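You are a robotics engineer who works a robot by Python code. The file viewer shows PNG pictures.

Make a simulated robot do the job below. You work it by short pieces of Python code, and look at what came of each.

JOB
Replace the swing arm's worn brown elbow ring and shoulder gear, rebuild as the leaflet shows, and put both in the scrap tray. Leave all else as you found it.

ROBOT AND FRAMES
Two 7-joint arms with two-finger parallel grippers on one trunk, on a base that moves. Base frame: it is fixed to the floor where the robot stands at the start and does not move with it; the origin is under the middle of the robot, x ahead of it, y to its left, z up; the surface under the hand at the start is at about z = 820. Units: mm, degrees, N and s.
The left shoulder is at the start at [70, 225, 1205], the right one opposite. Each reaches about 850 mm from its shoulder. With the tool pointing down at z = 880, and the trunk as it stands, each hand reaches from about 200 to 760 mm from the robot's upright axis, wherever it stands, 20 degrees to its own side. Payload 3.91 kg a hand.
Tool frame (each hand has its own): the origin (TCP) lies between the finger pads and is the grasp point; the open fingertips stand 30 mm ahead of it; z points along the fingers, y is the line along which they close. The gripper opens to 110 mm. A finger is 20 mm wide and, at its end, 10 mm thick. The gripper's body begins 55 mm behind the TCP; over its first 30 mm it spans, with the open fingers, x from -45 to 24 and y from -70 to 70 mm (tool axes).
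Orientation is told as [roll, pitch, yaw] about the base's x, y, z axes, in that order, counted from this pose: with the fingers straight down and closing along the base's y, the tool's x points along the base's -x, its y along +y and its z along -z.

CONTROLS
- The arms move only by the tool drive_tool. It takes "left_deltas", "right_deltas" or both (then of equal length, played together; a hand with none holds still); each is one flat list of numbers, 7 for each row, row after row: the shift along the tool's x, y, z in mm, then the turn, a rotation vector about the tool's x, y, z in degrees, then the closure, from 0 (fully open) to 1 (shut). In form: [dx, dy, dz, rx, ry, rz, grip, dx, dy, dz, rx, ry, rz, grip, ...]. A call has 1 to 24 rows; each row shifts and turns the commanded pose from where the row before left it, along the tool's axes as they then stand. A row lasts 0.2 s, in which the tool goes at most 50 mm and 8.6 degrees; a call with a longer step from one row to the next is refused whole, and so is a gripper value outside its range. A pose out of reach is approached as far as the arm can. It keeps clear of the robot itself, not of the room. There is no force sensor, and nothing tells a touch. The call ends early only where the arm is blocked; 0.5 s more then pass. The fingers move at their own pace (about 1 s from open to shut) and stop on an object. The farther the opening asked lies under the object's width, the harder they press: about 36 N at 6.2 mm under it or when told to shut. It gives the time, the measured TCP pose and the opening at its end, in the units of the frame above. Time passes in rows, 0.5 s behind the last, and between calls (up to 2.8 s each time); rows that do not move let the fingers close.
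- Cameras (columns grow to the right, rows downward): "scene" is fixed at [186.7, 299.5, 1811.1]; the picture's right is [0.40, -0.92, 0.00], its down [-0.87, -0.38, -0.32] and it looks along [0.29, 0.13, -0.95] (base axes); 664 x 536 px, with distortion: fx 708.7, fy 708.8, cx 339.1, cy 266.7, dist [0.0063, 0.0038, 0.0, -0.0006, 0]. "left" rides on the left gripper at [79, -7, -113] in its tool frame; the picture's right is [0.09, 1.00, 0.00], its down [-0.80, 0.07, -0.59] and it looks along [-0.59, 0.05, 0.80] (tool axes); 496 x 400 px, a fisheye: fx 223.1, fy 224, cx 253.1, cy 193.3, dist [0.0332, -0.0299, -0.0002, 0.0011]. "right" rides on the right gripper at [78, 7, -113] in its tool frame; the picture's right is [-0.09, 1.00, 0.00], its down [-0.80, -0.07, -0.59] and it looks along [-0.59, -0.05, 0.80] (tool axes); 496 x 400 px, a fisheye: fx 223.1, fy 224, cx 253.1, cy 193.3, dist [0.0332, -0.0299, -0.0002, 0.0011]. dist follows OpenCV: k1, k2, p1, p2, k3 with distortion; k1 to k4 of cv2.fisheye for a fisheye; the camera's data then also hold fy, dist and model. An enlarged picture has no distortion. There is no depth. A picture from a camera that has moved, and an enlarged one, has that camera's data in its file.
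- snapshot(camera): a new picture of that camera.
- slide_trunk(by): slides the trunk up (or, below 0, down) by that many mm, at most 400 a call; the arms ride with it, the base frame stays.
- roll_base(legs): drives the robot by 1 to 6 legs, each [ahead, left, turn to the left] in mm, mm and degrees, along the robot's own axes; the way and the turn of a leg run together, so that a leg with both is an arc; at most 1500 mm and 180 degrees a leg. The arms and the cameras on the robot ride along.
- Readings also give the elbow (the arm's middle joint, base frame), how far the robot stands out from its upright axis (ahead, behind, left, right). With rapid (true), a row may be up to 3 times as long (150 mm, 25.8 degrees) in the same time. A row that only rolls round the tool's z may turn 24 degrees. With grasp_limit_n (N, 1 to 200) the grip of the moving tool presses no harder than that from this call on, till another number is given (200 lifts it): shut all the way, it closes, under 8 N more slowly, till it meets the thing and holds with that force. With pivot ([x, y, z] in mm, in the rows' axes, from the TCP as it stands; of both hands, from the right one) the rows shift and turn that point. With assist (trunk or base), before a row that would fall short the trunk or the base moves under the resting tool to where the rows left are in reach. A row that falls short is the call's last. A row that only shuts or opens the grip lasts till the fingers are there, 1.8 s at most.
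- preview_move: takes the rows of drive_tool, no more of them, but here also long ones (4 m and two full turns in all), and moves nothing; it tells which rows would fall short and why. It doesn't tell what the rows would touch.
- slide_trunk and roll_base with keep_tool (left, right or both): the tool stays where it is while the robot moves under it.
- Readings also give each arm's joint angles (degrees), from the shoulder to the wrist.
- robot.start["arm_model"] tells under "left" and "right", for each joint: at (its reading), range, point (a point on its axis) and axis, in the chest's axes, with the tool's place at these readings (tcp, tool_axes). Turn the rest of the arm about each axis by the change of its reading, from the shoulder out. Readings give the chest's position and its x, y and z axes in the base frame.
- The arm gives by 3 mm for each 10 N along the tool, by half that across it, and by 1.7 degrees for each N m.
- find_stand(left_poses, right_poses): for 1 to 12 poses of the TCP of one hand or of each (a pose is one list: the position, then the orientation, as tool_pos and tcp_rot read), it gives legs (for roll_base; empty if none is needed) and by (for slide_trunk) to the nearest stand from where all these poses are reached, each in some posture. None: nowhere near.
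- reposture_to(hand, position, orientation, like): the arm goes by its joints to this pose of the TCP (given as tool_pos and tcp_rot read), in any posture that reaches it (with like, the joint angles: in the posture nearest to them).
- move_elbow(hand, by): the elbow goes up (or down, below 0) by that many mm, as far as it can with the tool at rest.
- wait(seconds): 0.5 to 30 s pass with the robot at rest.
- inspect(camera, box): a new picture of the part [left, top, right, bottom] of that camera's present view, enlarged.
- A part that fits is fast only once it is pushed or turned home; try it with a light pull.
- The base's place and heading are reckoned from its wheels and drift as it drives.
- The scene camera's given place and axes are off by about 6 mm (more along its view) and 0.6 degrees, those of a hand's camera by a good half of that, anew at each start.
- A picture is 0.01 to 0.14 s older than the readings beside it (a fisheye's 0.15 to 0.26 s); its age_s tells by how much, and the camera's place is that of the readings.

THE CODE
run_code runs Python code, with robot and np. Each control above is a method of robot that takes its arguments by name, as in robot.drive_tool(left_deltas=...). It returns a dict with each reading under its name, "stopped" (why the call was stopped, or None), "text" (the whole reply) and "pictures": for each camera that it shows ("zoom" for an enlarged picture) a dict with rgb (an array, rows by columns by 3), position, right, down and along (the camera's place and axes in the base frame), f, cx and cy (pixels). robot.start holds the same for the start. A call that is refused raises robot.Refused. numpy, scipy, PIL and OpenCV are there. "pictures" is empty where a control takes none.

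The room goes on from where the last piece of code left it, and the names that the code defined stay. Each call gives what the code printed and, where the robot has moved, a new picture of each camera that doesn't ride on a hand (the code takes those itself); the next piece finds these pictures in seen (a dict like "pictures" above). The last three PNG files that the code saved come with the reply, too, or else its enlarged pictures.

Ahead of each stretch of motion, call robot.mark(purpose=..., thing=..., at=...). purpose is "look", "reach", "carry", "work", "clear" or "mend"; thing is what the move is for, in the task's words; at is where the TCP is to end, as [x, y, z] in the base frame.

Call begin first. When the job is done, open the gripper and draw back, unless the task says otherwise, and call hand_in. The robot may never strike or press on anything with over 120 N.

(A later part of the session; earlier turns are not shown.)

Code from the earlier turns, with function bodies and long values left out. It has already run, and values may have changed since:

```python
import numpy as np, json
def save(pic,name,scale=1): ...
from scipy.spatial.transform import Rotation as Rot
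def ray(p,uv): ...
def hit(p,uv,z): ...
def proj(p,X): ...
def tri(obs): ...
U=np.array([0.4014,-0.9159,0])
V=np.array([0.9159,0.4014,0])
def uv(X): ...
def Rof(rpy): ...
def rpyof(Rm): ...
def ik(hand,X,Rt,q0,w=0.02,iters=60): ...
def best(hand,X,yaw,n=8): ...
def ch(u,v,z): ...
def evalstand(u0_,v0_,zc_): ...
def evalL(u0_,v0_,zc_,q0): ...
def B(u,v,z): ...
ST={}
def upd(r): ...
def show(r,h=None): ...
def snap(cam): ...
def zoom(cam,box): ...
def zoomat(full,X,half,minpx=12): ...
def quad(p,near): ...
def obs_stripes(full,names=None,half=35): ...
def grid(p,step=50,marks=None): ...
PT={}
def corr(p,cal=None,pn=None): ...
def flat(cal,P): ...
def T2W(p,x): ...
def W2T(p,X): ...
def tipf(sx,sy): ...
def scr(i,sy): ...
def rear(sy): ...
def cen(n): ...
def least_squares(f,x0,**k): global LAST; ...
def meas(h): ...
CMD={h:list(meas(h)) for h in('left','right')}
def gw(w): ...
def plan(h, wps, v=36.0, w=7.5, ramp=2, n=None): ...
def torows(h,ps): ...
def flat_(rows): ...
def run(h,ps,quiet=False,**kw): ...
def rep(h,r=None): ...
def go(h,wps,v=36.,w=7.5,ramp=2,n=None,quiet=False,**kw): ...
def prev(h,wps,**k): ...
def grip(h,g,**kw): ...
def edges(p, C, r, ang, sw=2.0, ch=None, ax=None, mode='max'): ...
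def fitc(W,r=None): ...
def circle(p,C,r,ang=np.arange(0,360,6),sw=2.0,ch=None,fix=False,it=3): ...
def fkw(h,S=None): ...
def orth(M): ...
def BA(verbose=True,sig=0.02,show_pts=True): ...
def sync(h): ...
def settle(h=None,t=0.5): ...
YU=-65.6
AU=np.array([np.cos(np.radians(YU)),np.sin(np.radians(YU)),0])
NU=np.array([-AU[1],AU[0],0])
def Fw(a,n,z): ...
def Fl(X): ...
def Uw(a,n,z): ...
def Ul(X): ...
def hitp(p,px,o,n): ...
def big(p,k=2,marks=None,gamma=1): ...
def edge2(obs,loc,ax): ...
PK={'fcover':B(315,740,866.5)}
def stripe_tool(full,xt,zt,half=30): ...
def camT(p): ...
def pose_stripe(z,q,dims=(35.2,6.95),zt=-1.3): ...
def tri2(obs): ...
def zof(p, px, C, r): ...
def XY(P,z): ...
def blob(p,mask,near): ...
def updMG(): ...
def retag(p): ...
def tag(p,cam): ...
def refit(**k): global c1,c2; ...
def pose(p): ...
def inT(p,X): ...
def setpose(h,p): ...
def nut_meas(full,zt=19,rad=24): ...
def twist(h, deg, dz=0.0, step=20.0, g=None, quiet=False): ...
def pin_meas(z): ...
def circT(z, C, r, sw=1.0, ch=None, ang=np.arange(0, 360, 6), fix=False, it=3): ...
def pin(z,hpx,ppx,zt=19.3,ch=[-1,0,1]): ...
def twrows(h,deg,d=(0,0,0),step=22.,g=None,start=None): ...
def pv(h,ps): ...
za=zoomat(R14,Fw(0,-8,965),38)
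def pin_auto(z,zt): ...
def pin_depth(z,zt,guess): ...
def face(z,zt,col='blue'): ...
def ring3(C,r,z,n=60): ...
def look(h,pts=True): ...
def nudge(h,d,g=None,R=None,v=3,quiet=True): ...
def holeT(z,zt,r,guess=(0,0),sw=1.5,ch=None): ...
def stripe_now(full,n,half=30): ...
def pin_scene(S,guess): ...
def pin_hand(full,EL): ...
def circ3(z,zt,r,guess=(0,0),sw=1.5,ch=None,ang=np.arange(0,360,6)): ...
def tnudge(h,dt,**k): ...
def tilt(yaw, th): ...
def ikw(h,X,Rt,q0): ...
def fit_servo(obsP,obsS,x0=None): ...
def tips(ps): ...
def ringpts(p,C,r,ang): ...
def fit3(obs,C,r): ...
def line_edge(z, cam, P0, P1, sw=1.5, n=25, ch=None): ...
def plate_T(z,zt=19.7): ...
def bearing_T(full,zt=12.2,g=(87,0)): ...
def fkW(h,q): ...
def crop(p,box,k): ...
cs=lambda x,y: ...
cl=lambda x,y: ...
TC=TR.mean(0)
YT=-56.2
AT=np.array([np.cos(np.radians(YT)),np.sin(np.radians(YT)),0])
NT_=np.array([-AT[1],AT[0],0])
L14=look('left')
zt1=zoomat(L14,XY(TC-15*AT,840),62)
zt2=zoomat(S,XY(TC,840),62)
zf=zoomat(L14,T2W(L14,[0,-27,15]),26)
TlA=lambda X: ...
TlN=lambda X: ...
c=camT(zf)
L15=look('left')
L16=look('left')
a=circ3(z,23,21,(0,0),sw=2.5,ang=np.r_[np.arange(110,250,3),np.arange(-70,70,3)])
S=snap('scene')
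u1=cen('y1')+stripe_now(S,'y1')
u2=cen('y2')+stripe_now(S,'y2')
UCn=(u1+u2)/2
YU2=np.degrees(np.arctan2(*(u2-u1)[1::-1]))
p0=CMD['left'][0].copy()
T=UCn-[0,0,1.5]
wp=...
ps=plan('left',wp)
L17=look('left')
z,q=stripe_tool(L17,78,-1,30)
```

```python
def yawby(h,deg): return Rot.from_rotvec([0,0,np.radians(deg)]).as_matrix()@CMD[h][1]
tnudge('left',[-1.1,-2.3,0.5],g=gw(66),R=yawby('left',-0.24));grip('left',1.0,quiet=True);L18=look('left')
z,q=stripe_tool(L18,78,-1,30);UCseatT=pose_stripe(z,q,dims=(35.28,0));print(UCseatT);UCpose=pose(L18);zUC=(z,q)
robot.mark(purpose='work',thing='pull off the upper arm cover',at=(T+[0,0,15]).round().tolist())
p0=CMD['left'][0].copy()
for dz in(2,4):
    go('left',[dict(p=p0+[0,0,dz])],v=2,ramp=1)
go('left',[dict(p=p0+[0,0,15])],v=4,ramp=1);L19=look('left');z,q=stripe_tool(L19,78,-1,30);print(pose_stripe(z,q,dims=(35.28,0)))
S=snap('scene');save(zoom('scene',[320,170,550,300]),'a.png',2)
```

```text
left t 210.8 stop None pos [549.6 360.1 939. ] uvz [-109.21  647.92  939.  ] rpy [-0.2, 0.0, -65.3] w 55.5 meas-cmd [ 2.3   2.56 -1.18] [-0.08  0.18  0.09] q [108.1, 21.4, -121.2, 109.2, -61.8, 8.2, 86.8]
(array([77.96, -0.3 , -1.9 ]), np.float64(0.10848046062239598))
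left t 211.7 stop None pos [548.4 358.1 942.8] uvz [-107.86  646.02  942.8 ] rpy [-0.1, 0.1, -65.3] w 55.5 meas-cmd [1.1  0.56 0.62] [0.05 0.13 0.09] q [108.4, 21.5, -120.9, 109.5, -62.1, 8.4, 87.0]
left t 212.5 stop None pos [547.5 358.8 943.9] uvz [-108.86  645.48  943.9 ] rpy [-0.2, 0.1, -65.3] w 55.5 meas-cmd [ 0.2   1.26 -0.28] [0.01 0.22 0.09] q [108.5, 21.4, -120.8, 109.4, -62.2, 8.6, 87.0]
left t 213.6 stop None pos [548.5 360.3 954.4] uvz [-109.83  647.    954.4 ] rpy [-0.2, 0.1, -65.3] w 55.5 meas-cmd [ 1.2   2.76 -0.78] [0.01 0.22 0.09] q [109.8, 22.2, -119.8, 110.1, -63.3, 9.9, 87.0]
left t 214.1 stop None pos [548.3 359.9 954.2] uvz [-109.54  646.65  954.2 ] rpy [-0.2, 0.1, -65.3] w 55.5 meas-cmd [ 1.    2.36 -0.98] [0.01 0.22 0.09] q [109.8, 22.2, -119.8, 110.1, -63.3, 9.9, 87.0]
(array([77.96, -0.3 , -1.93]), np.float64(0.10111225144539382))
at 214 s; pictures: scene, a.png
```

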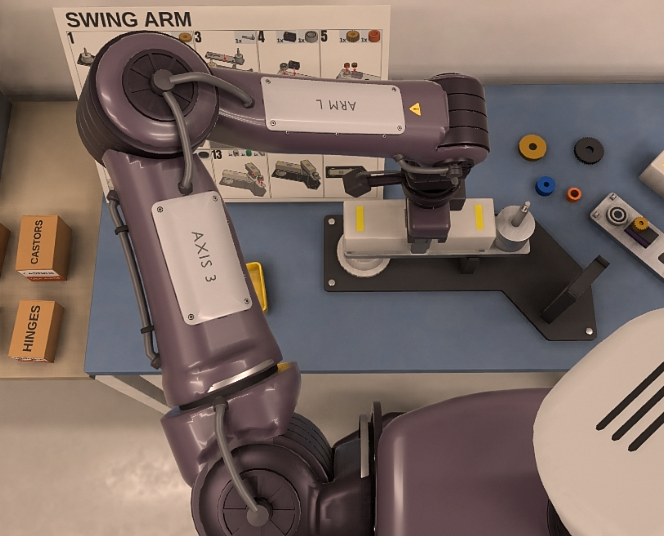

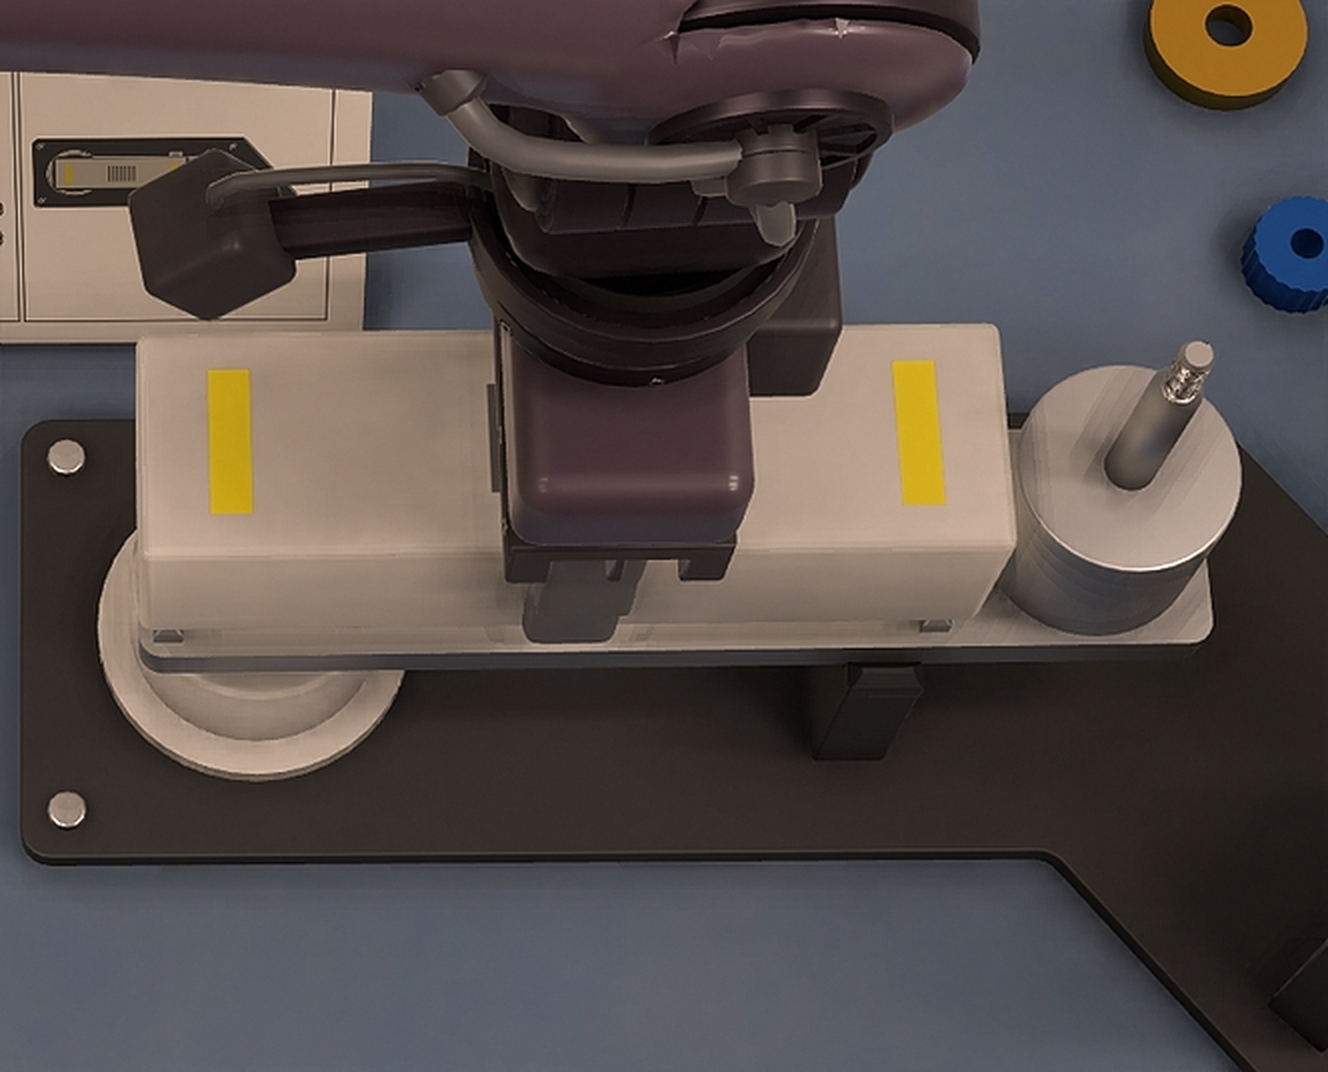

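```python
import inspect as _i
S=snap('scene');Lp=snap('left')
pts=[B(-120+a,525+b,820) for a in(-99,0,99) for b in(-28,28)]+[B(-275,660,820),B(-270,530,820)]
save(big(S,2,proj(S,pts)),'a.png');save(big(Lp,2),'b.png')
print(uv(np.array([548.9,359.5,939.5])),AU,NU,YU,U,V)
```

```text
[-108.94  647.04  939.5 ] [ 0.41 -0.91  0.  ] [0.91 0.41 0.  ] -65.6 [ 0.4  -0.92  0.  ] [0.92 0.4  0.  ]
at 214 s; pictures: a.png, b.png
```

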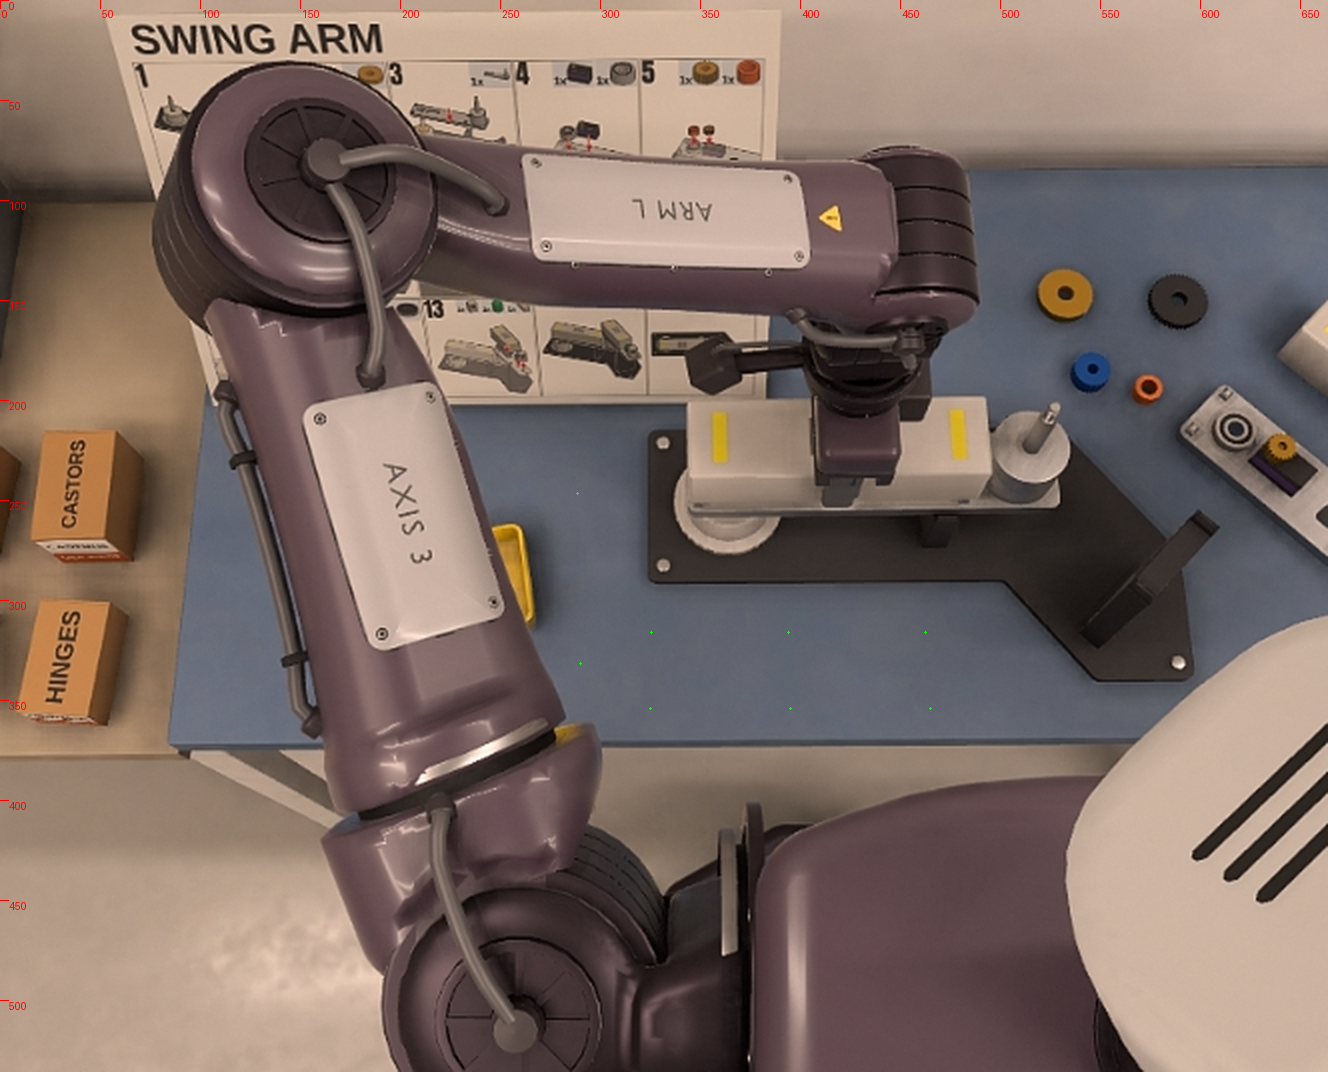

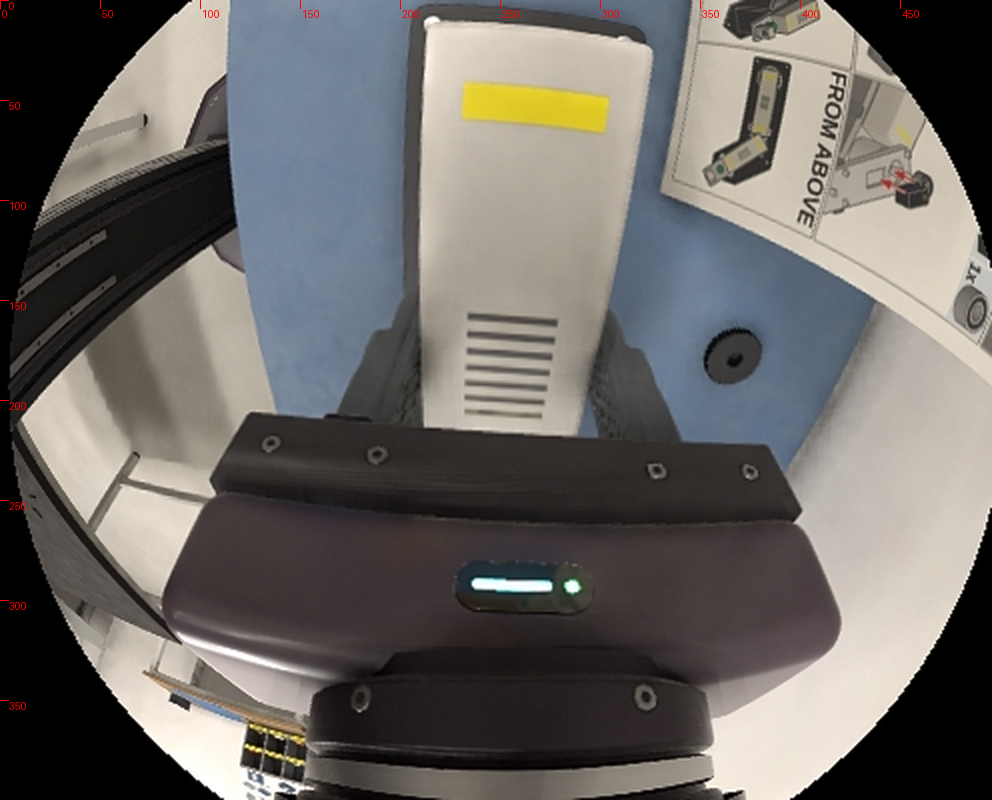

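```python
h='left'
c0=CMD[h][0].copy();off=c0-np.array(ST['left_tool_pos']);print(off)
PK['ucover']=B(-112,528,868.2)
wps=[dict(p=XY(c0,1012),r=14,v=22),dict(p=XY(PK['ucover'],1008),r=50),dict(p=XY(PK['ucover'],876),v=30)]
prev(h,wps)
ps=plan(h,wps);print([tuple(np.round(uv(p[0]))) for p in ps])
```

```text
[-1.   -2.36  0.98]
12 rows: every row is in reach
[(np.float64(-108.0), np.float64(645.0), np.float64(960.0)), (np.float64(-108.0), np.float64(645.0), np.float64(976.0)), (np.float64(-108.0), np.float64(645.0), np.float64(997.0)), (np.float64(-108.0), np.float64(629.0), np.float64(1011.0)), (np.float64(-110.0), np.float64(595.0), np.float64(1010.0)), (np.float64(-111.0), np.float64(561.0), np.float64(1007.0)), (np.float64(-112.0), np.float64(535.0), np.float64(989.0)), (np.float64(-112.0), np.float64(528.0), np.float64(961.0)), (np.float64(-112.0), np.float64(528.0), np.float64(933.0)), (np.float64(-112.0), np.float64(528.0), np.float64(904.0)), (np.float64(-112.0), np.float64(528.0), np.float64(883.0)), (np.float64(-112.0), np.float64(528.0), np.float64(876.0))]
at 214 s; pictures: scene
```

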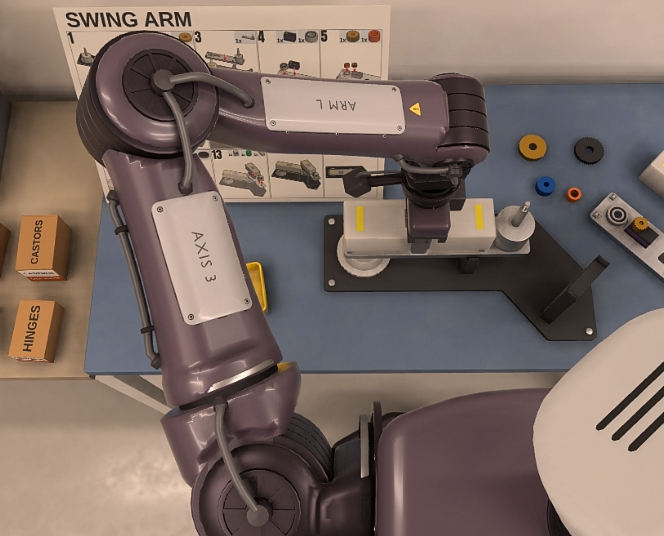

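```python
robot.mark(purpose='carry',thing='upper cover',at=list(map(float,PK['ucover'])))
go(h,wps)
Lp=look(h);S=snap('scene')
save(big(S,2),'a.png');save(big(Lp,2),'b.png')
print(uv(meas(h)[0]))
```

```text
left t 216.9 stop None pos [439.6 314.7 874.2] uvz [-111.78  528.95  874.2 ] rpy [0.0, 0.0, -65.2] w 55.5 meas-cmd [ 0.96  0.18 -1.8 ] [0.   0.   0.19] q [100.1, 19.5, -125.5, 124.9, -58.0, -9.6, 101.3]
left t 217.4 stop None pos [439.7 314.6 874.5] uvz [-111.65  529.    874.5 ] rpy [0.0, 0.0, -65.2] w 55.5 meas-cmd [ 1.06  0.08 -1.5 ] [0.   0.   0.19] q [100.1, 19.5, -125.4, 124.9, -58.0, -9.6, 101.3]
[-111.65  529.    874.5 ]
at 217 s; pictures: scene, a.png, b.png
```

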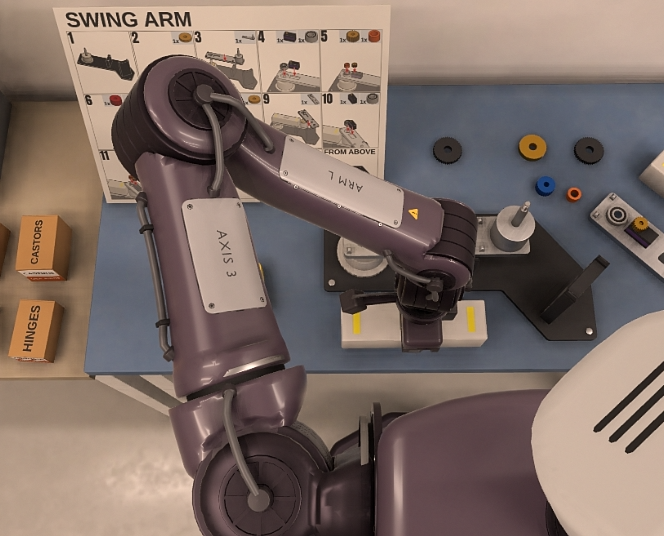

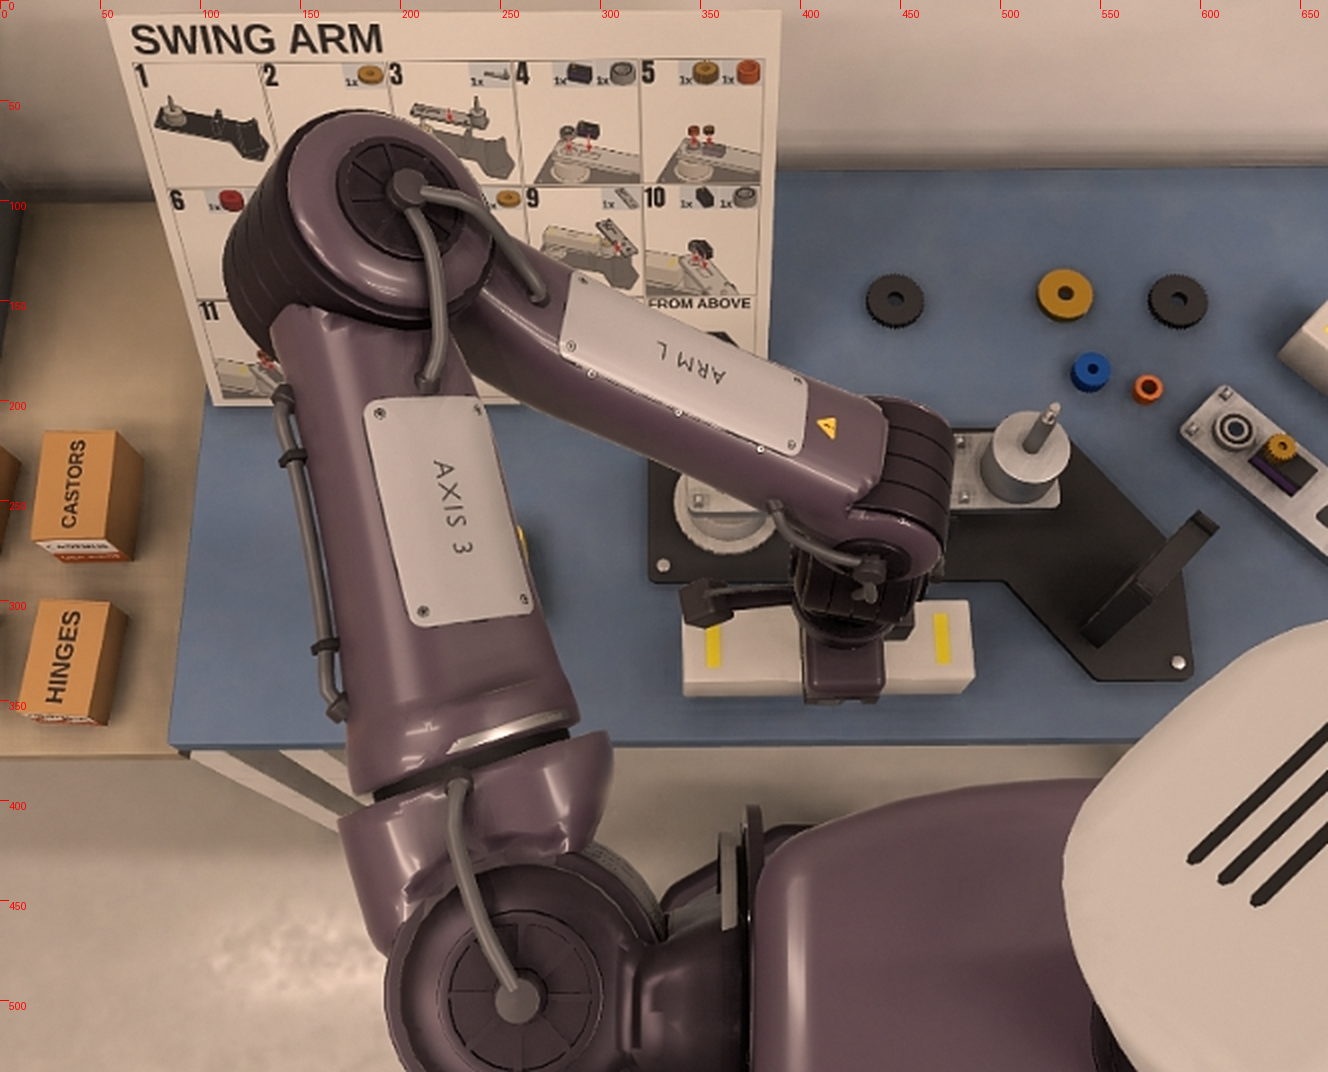

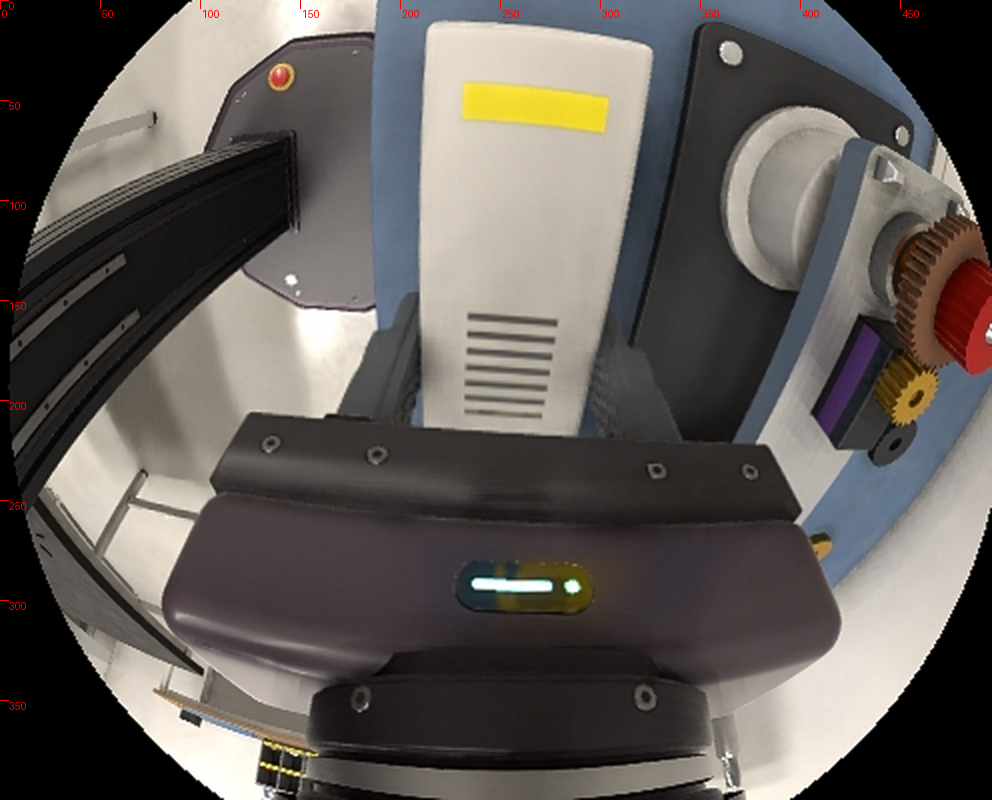

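```python
SHg=Uw(-70,0,930) if False else None
zside=zoom('left',[396,60,496,240]);zside2=zoom('left',[436,115,496,215])
save(grid(zside),'a.png');save(grid(zside2),'b.png')
z,q=stripe_tool(Lp,78,-1.9);print(pose_stripe(z,q,dims=(35.28,0)),UCseatT)
```

```text
(array([77.95, -0.29, -1.91]), np.float64(0.10589777399641265)) (array([77.96, -0.3 , -1.9 ]), np.float64(0.10848046062239598))
at 217 s; pictures: a.png, b.png
```

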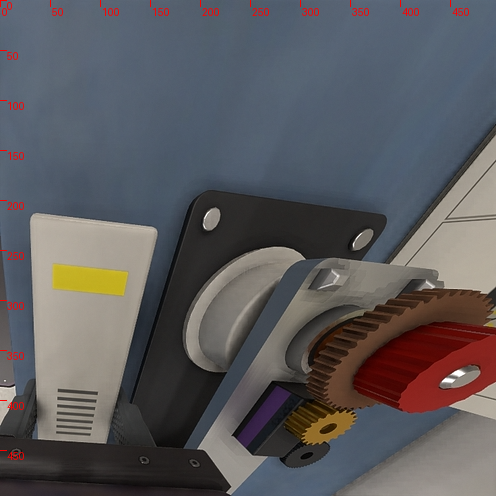

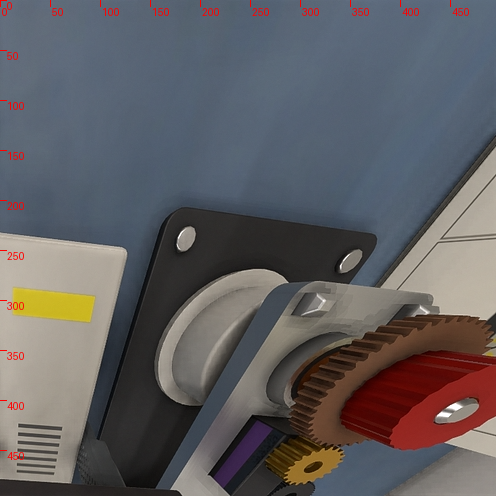

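```python
zs3=zoom('left',[470,150,496,182]);save(grid(zs3),'a.png')
X=hitp(zside2,[457,408],Uw(0,0,900),NU);print(X,Ul(X),uv(X))
print(Ul(PT['EL2']))
q0=np.array(ST['left_joint angles'])
for y in [0,-65,-130,-200,-260,-298]:
    print(y,ikw(h,XY(X,957),Rof([0,0,y]),q0))
```

```text
[520.   422.12 932.5 ] [-68.75   0.   932.5 ] [-177.89  645.71  932.5 ]
[ 131.03    0.94 1000.65]
0 (array([ 103.41,   38.56, -112.46,  113.91,  -72.84,    3.97,  140.7 ]), np.float64(2.3108851828306556e-13), np.float64(11.157910798515445), array([307.54, 394.74,  51.57]))
-65 (array([ 105.74,   37.79, -115.3 ,  114.21,  -70.7 ,    5.07,   76.35]), np.float64(3.055594408588545e-13), np.float64(13.301149252480812), array([307.51, 391.71,  61.02]))
-130 (array([ 105.91,   37.72, -115.52,  114.22,  -70.53,    5.16,   11.39]), np.float64(2.9127247669413157e-13), np.float64(13.469014820497293), array([307.53, 391.43,  61.74]))
-200 (array([ 106.09,   37.64, -115.73,  114.24,  -70.37,    5.25,  -58.55]), np.float64(3.150636167216699e-13), np.float64(13.632885657419308), array([307.56, 391.12,  62.46]))
-260 (array([ 79.38,  40.01, -83.33, 113.08, -84.  , -12.3 , 172.  ]), np.float64(237.3741545200888), np.float64(0.0), array([305.43, 400.11, -40.42]))
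-298 (array([ 84.8 ,  41.26, -89.95, 111.97, -84.  ,  -5.69, 172.  ]), np.float64(97.39303452269903), np.float64(0.0), array([304.27, 405.21, -19.62]))
at 217 s; pictures: a.png
```

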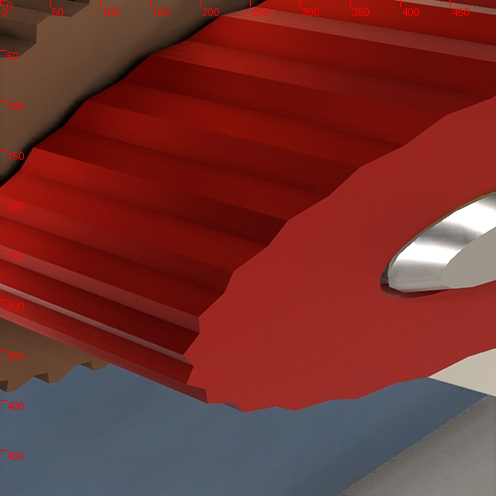

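```python
nudge(h,[0,0,-6.6],v=4);settle(h)
PK['ucover_cmd']=[a.copy() for a in CMD[h]];PK['ucover_meas']=meas(h)
robot.mark(purpose='clear',thing='upper cover',at=list(map(float,XY(PK['ucover'],912))))
grip(h,gw(70))
Lrel=snap(h);z,q=stripe_tool(Lrel,78,-1.9);print('stripe after release',pose_stripe(z,q,dims=(35.28,0)))
SH=XY(X,934.)
c0=CMD[h][0].copy()
wps=[dict(p=XY(c0,914),r=10,v=24),dict(p=B(-118,540,975),yaw=-150,g=gw(50),r=30),dict(p=XY(SH,988),yaw=-290,g=gw(35))]
prev(h,wps,w=20)
```

```text
left t 218.9 stop None pos [440.  315.7 869.2] uvz [-112.53  529.72  869.2 ] rpy [0.0, 0.0, -65.2] w 55.5 meas-cmd [ 1.36  1.18 -0.2 ] [0.   0.   0.19] q [99.3, 19.3, -126.0, 124.2, -57.5, -10.3, 100.7]
left t 219.6 stop None pos [440.1 315.5 868.9] uvz [-112.31  529.73  868.9 ] rpy [-0.1, 0.0, -65.2] w 69.7 meas-cmd [ 1.46  0.98 -0.5 ] [-0.04  0.09  0.19] q [99.2, 19.3, -126.0, 124.1, -57.6, -10.3, 100.7]
stripe after release (array([77.49, -0.35, -1.1 ]), np.float64(0.1839753725234758))
16 rows: every row is in reach
at 220 s; pictures: scene, 588_zoom.png
```

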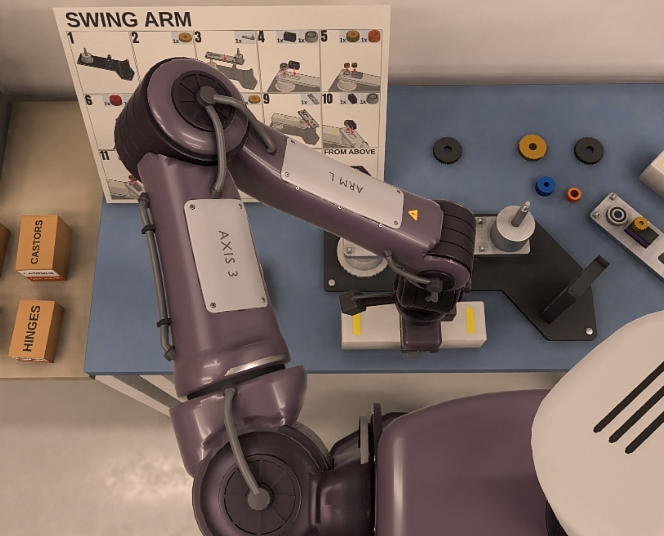

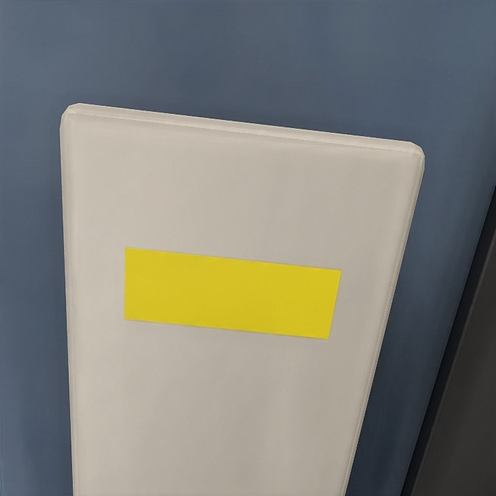

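```python
PK['ucover_rel']=meas(h);PK['ucover_relT']=pose_stripe(z,q,dims=(35.28,0))
robot.mark(purpose='reach',thing='red nut',at=list(map(float,XY(SH,956))))
go(h,wps,w=20)
La=look(h);NUTCOL='red'
za=nut_meas(La,53,36);save(grid(za),'a.png');save(big(La,2),'b.png')
```

```text
Traceback (most recent call last):
  File "code103", line 3, in <module>
    go(h,wps,w=20)
    ~~^^^^^^^^^^^^
  File "code21", line 62, in go
    def go(h,wps,v=36.,w=7.5,ramp=2,n=None,quiet=False,**kw): return run(h,plan(h,wps,v,w,ramp,n),quiet,**kw)
                                                                     ~~~^^^^^^^^^^^^^^^^^^^^^^^^^^^^^^^^^^^^^
  File "code21", line 54, in run
    r=robot.drive_tool(**{h+'_deltas':flat_(torows(h,part))},**kw);upd(r)
Refused: row 4 steps farther than a row can; nothing moved
at 220 s; pictures: scene
```

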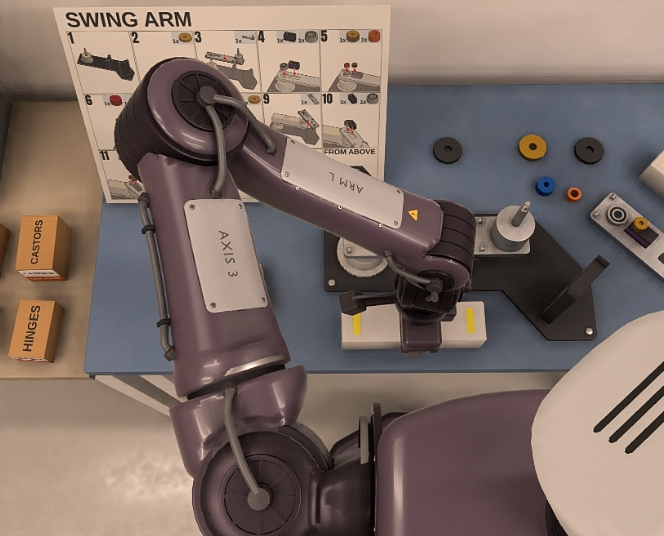

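```python
go(h,wps,w=8.3)
La=look(h);NUTCOL='red'
za=nut_meas(La,53,36);save(grid(za),'a.png');save(big(La,2),'b.png')
```

```text
left t 226.8 stop None pos [519.9 425.1 989.1] uvz [-180.66  646.81  989.1 ] rpy [-0.2, 0.0, 70.1] w 35.0 meas-cmd [-0.1   2.98  1.1 ] [-0.07 -0.19  0.1 ] q [122.6, 32.6, -129.0, 118.0, -59.9, 14.7, -143.1]
left t 227.3 stop None pos [519.8 424.9 989.2] uvz [-180.52  646.64  989.2 ] rpy [0.0, 0.0, 70.2] w 35.0 meas-cmd [-0.2   2.78  1.2 ] [0.  0.  0.2] q [122.6, 32.6, -129.0, 118.0, -59.9, 14.7, -143.0]
at 227 s; pictures: scene, a.png, b.png
```

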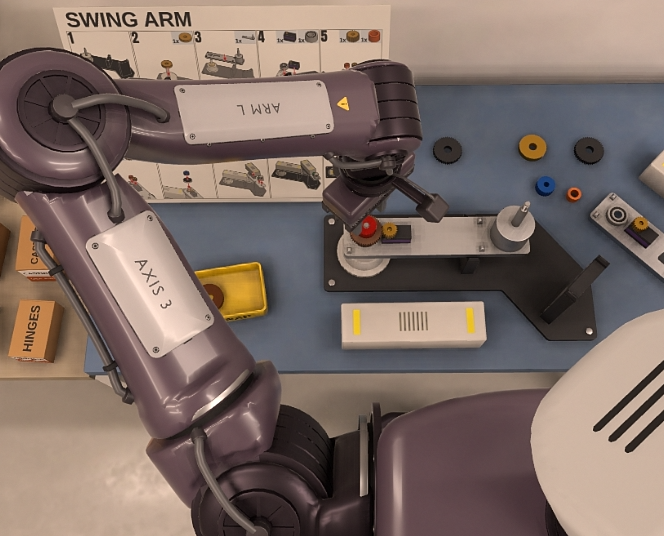

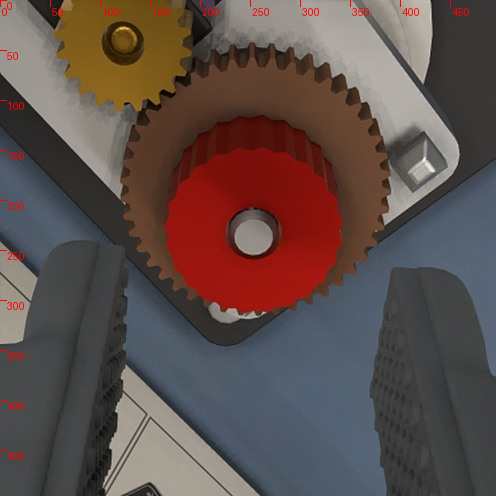

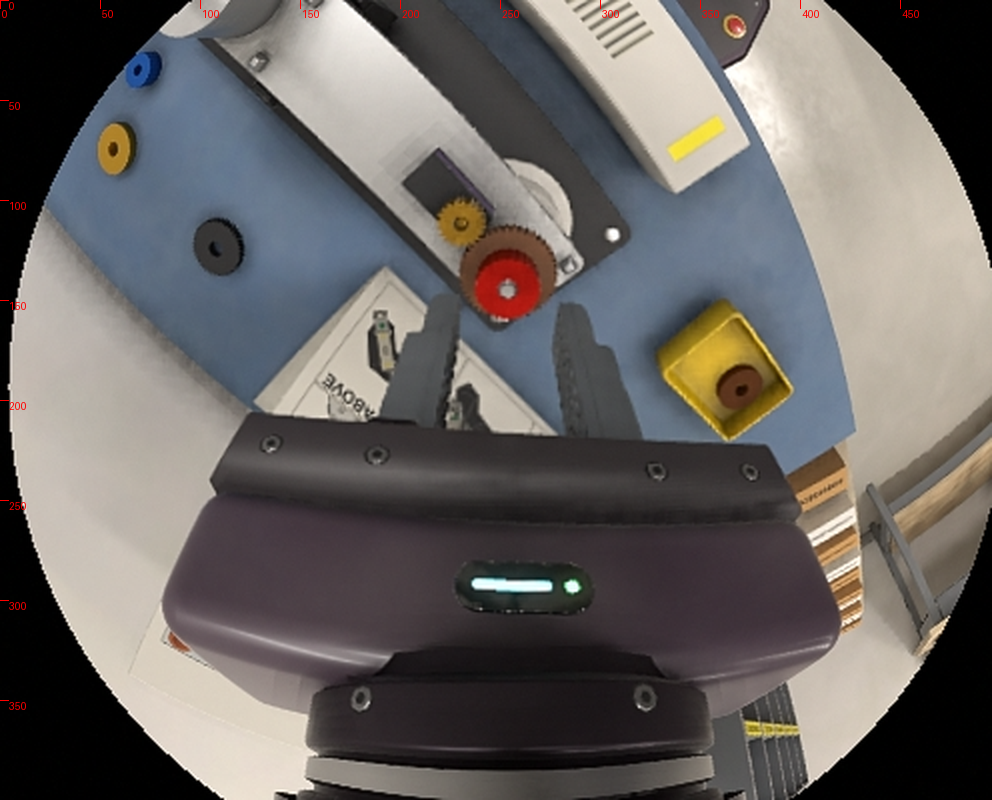

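```python
S=snap('scene')
zs=zoomat(S,SH,22);zh=zoomat(La,SH,16)
Cs,r1,e1,p1=circle(zs,hit(corr(zs),proj(corr(zs),SH),934),3,sw=1.5,ch=[0,-1,-1],it=4);print(Cs,r1,e1)
Ch,r2,e2,p2=circle(za,hit(corr(za),[252,236],934),3,sw=.6,ch=[0,-1,-1],it=3);Ch,r2,e2,p2=circle(zh,Ch,3,sw=.5,ch=[0,-1,-1],it=3);print(Ch,r2,e2)
Xs=tri2([(zs,proj(corr(zs),Cs)),(zh,proj(corr(zh),Ch))]);print(Xs)
print(tri2([(zside2,[457,408]),(zh,proj(corr(zh),Ch))]))
save(grid(zs,marks=p1),'a.png');save(grid(zh,marks=p2),'b.png')
zp=zoomat(La,Uw(-37,0,920),16);zps=zoomat(S,Uw(-37,0,920),18)
save({'rgb':np.hstack([grid(zp)['rgb'],grid(zps)['rgb'][:496]])} if zps['rgb'].shape[0]>=496 else zp,'c.png');print(zps['rgb'].shape)
```

```text
[520.15 422.58 934.  ] 2.9644278008199336 0.015224832808227395
[519.8 424.  934. ] 2.9845141433732376 0.01198781974376062
(array([519.2 , 422.36, 937.15]), array([0.3, 0.3]))
(array([519.99, 423.22, 932.9 ]), array([1.16, 1.16]))
(536, 664, 3)
at 227 s; pictures: a.png, b.png, c.png
```

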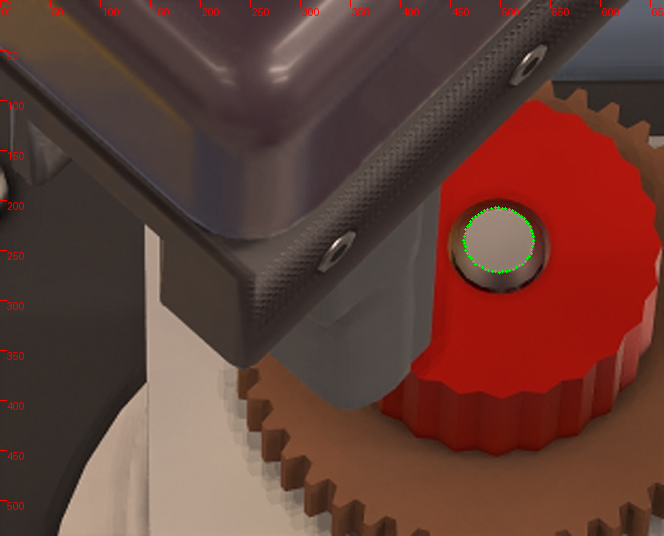

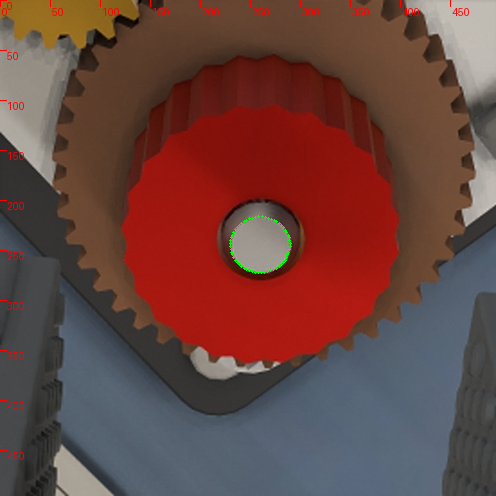

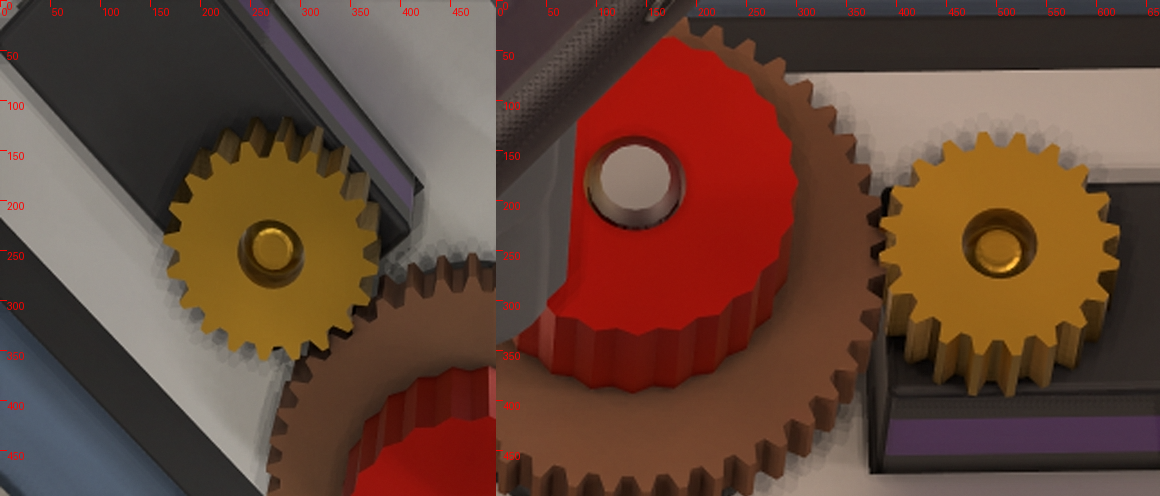

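```python
print(tri2([(zp,[271,253]),(zps,[504,243])]))
SH=np.array([519.55,422.9,935.65])
d=XY(SH,957)-meas(h)[0];print(d)
go(h,[dict(p=CMD[h][0]+d*np.array([1,1,.4])),dict(p=CMD[h][0]+d)],v=14)
La=look(h);za=nut_meas(La,22,24)
m,dd=pin_depth(za,22.7,0);print(face(za,22.7,'red'))
save(grid(za,marks=m),'a.png');save(big(La,2),'b.png')
```

```text
(array([531.74, 393.07, 923.1 ]), array([0.38, 0.38]))
[ -0.25  -2.   -32.2 ]
left t 228.6 stop None pos [519.3 422.4 956.4] uvz [-178.43  645.18  956.4 ] rpy [0.0, 0.0, 70.2] w 35.0 meas-cmd [-0.45  2.28  0.6 ] [0.  0.  0.2] q [118.0, 31.2, -130.5, 116.5, -57.5, 10.5, -143.1]
left t 229.1 stop None pos [519.3 422.3 956.7] uvz [-178.34  645.14  956.7 ] rpy [0.0, 0.0, 70.2] w 35.0 meas-cmd [-0.45  2.18  0.9 ] [0.  0.  0.2] q [118.1, 31.2, -130.5, 116.5, -57.5, 10.6, -143.1]
hole [-0.54  0.32 22.7 ] 4.38 pin above nut top 1.30 score 75
(array([-0.41,  0.27]), np.float64(13.648428854940047), np.float64(0.16144430711485125))
at 229 s; pictures: scene, a.png, b.png
```

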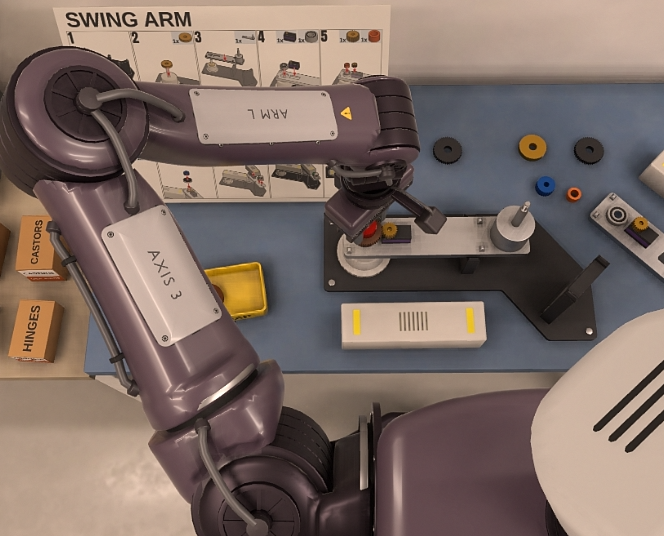

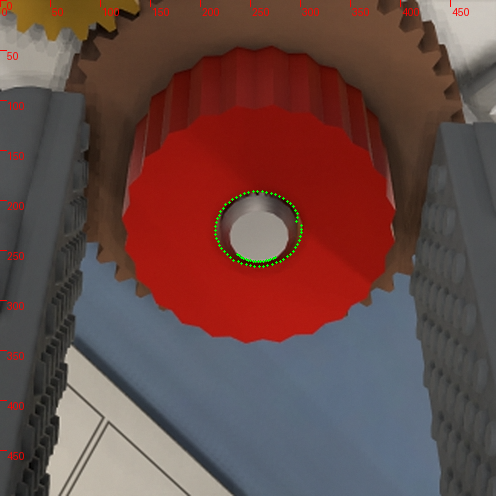

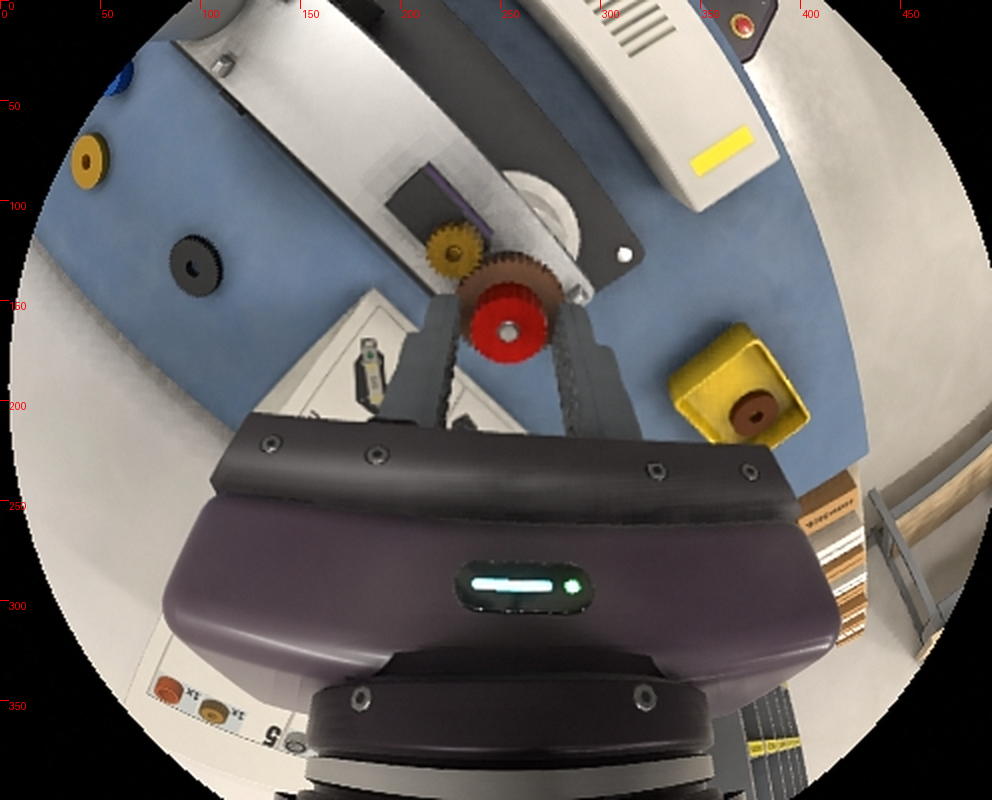

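```python
robot.mark(purpose='work',thing='red nut',at=list(map(float,XY(SH,958))))
RNtight=dd
grip(h,1.0)
run(h,twrows(h,296,d=(0,0,1.03)))
La=look(h);za=nut_meas(La,22,24)
m,dd=pin_depth(za,22.7,0);print(face(za,22.7,'red'))
save(grid(za,marks=m),'a.png');save(big(La,2),'b.png')
```

```text
left t 229.9 stop None pos [519.  422.8 956.2] uvz [-178.92  645.06  956.2 ] rpy [0.1, 0.0, 70.2] w 26.7 meas-cmd [-0.75  2.68  0.4 ] [0.03 0.09 0.2 ] q [118.0, 31.1, -130.5, 116.4, -57.5, 10.6, -143.2]
left t 233.4 stop None pos [519.8 422.4 955.1] uvz [-178.23  645.64  955.1 ] rpy [0.2, 0.0, 6.1] w 24.8 meas-cmd [ 0.05  2.28 -1.73] [0.2  0.02 0.1 ] q [103.6, 38.2, -112.4, 114.6, -73.1, 3.8, 147.9]
left t 233.9 stop None pos [519.8 422.4 955.1] uvz [-178.23  645.64  955.1 ] rpy [0.2, 0.0, 6.1] w 24.8 meas-cmd [ 0.05  2.28 -1.73] [0.2  0.02 0.1 ] q [103.6, 38.2, -112.4, 114.6, -73.1, 3.8, 147.8]
hole [-0.52 -0.07 22.7 ] 4.38 pin above nut top 0.30 score 80
(array([-0.39, -0.1 ]), np.float64(13.652131701757465), np.float64(0.1476111588027198))
at 234 s; pictures: scene, a.png, b.png
```

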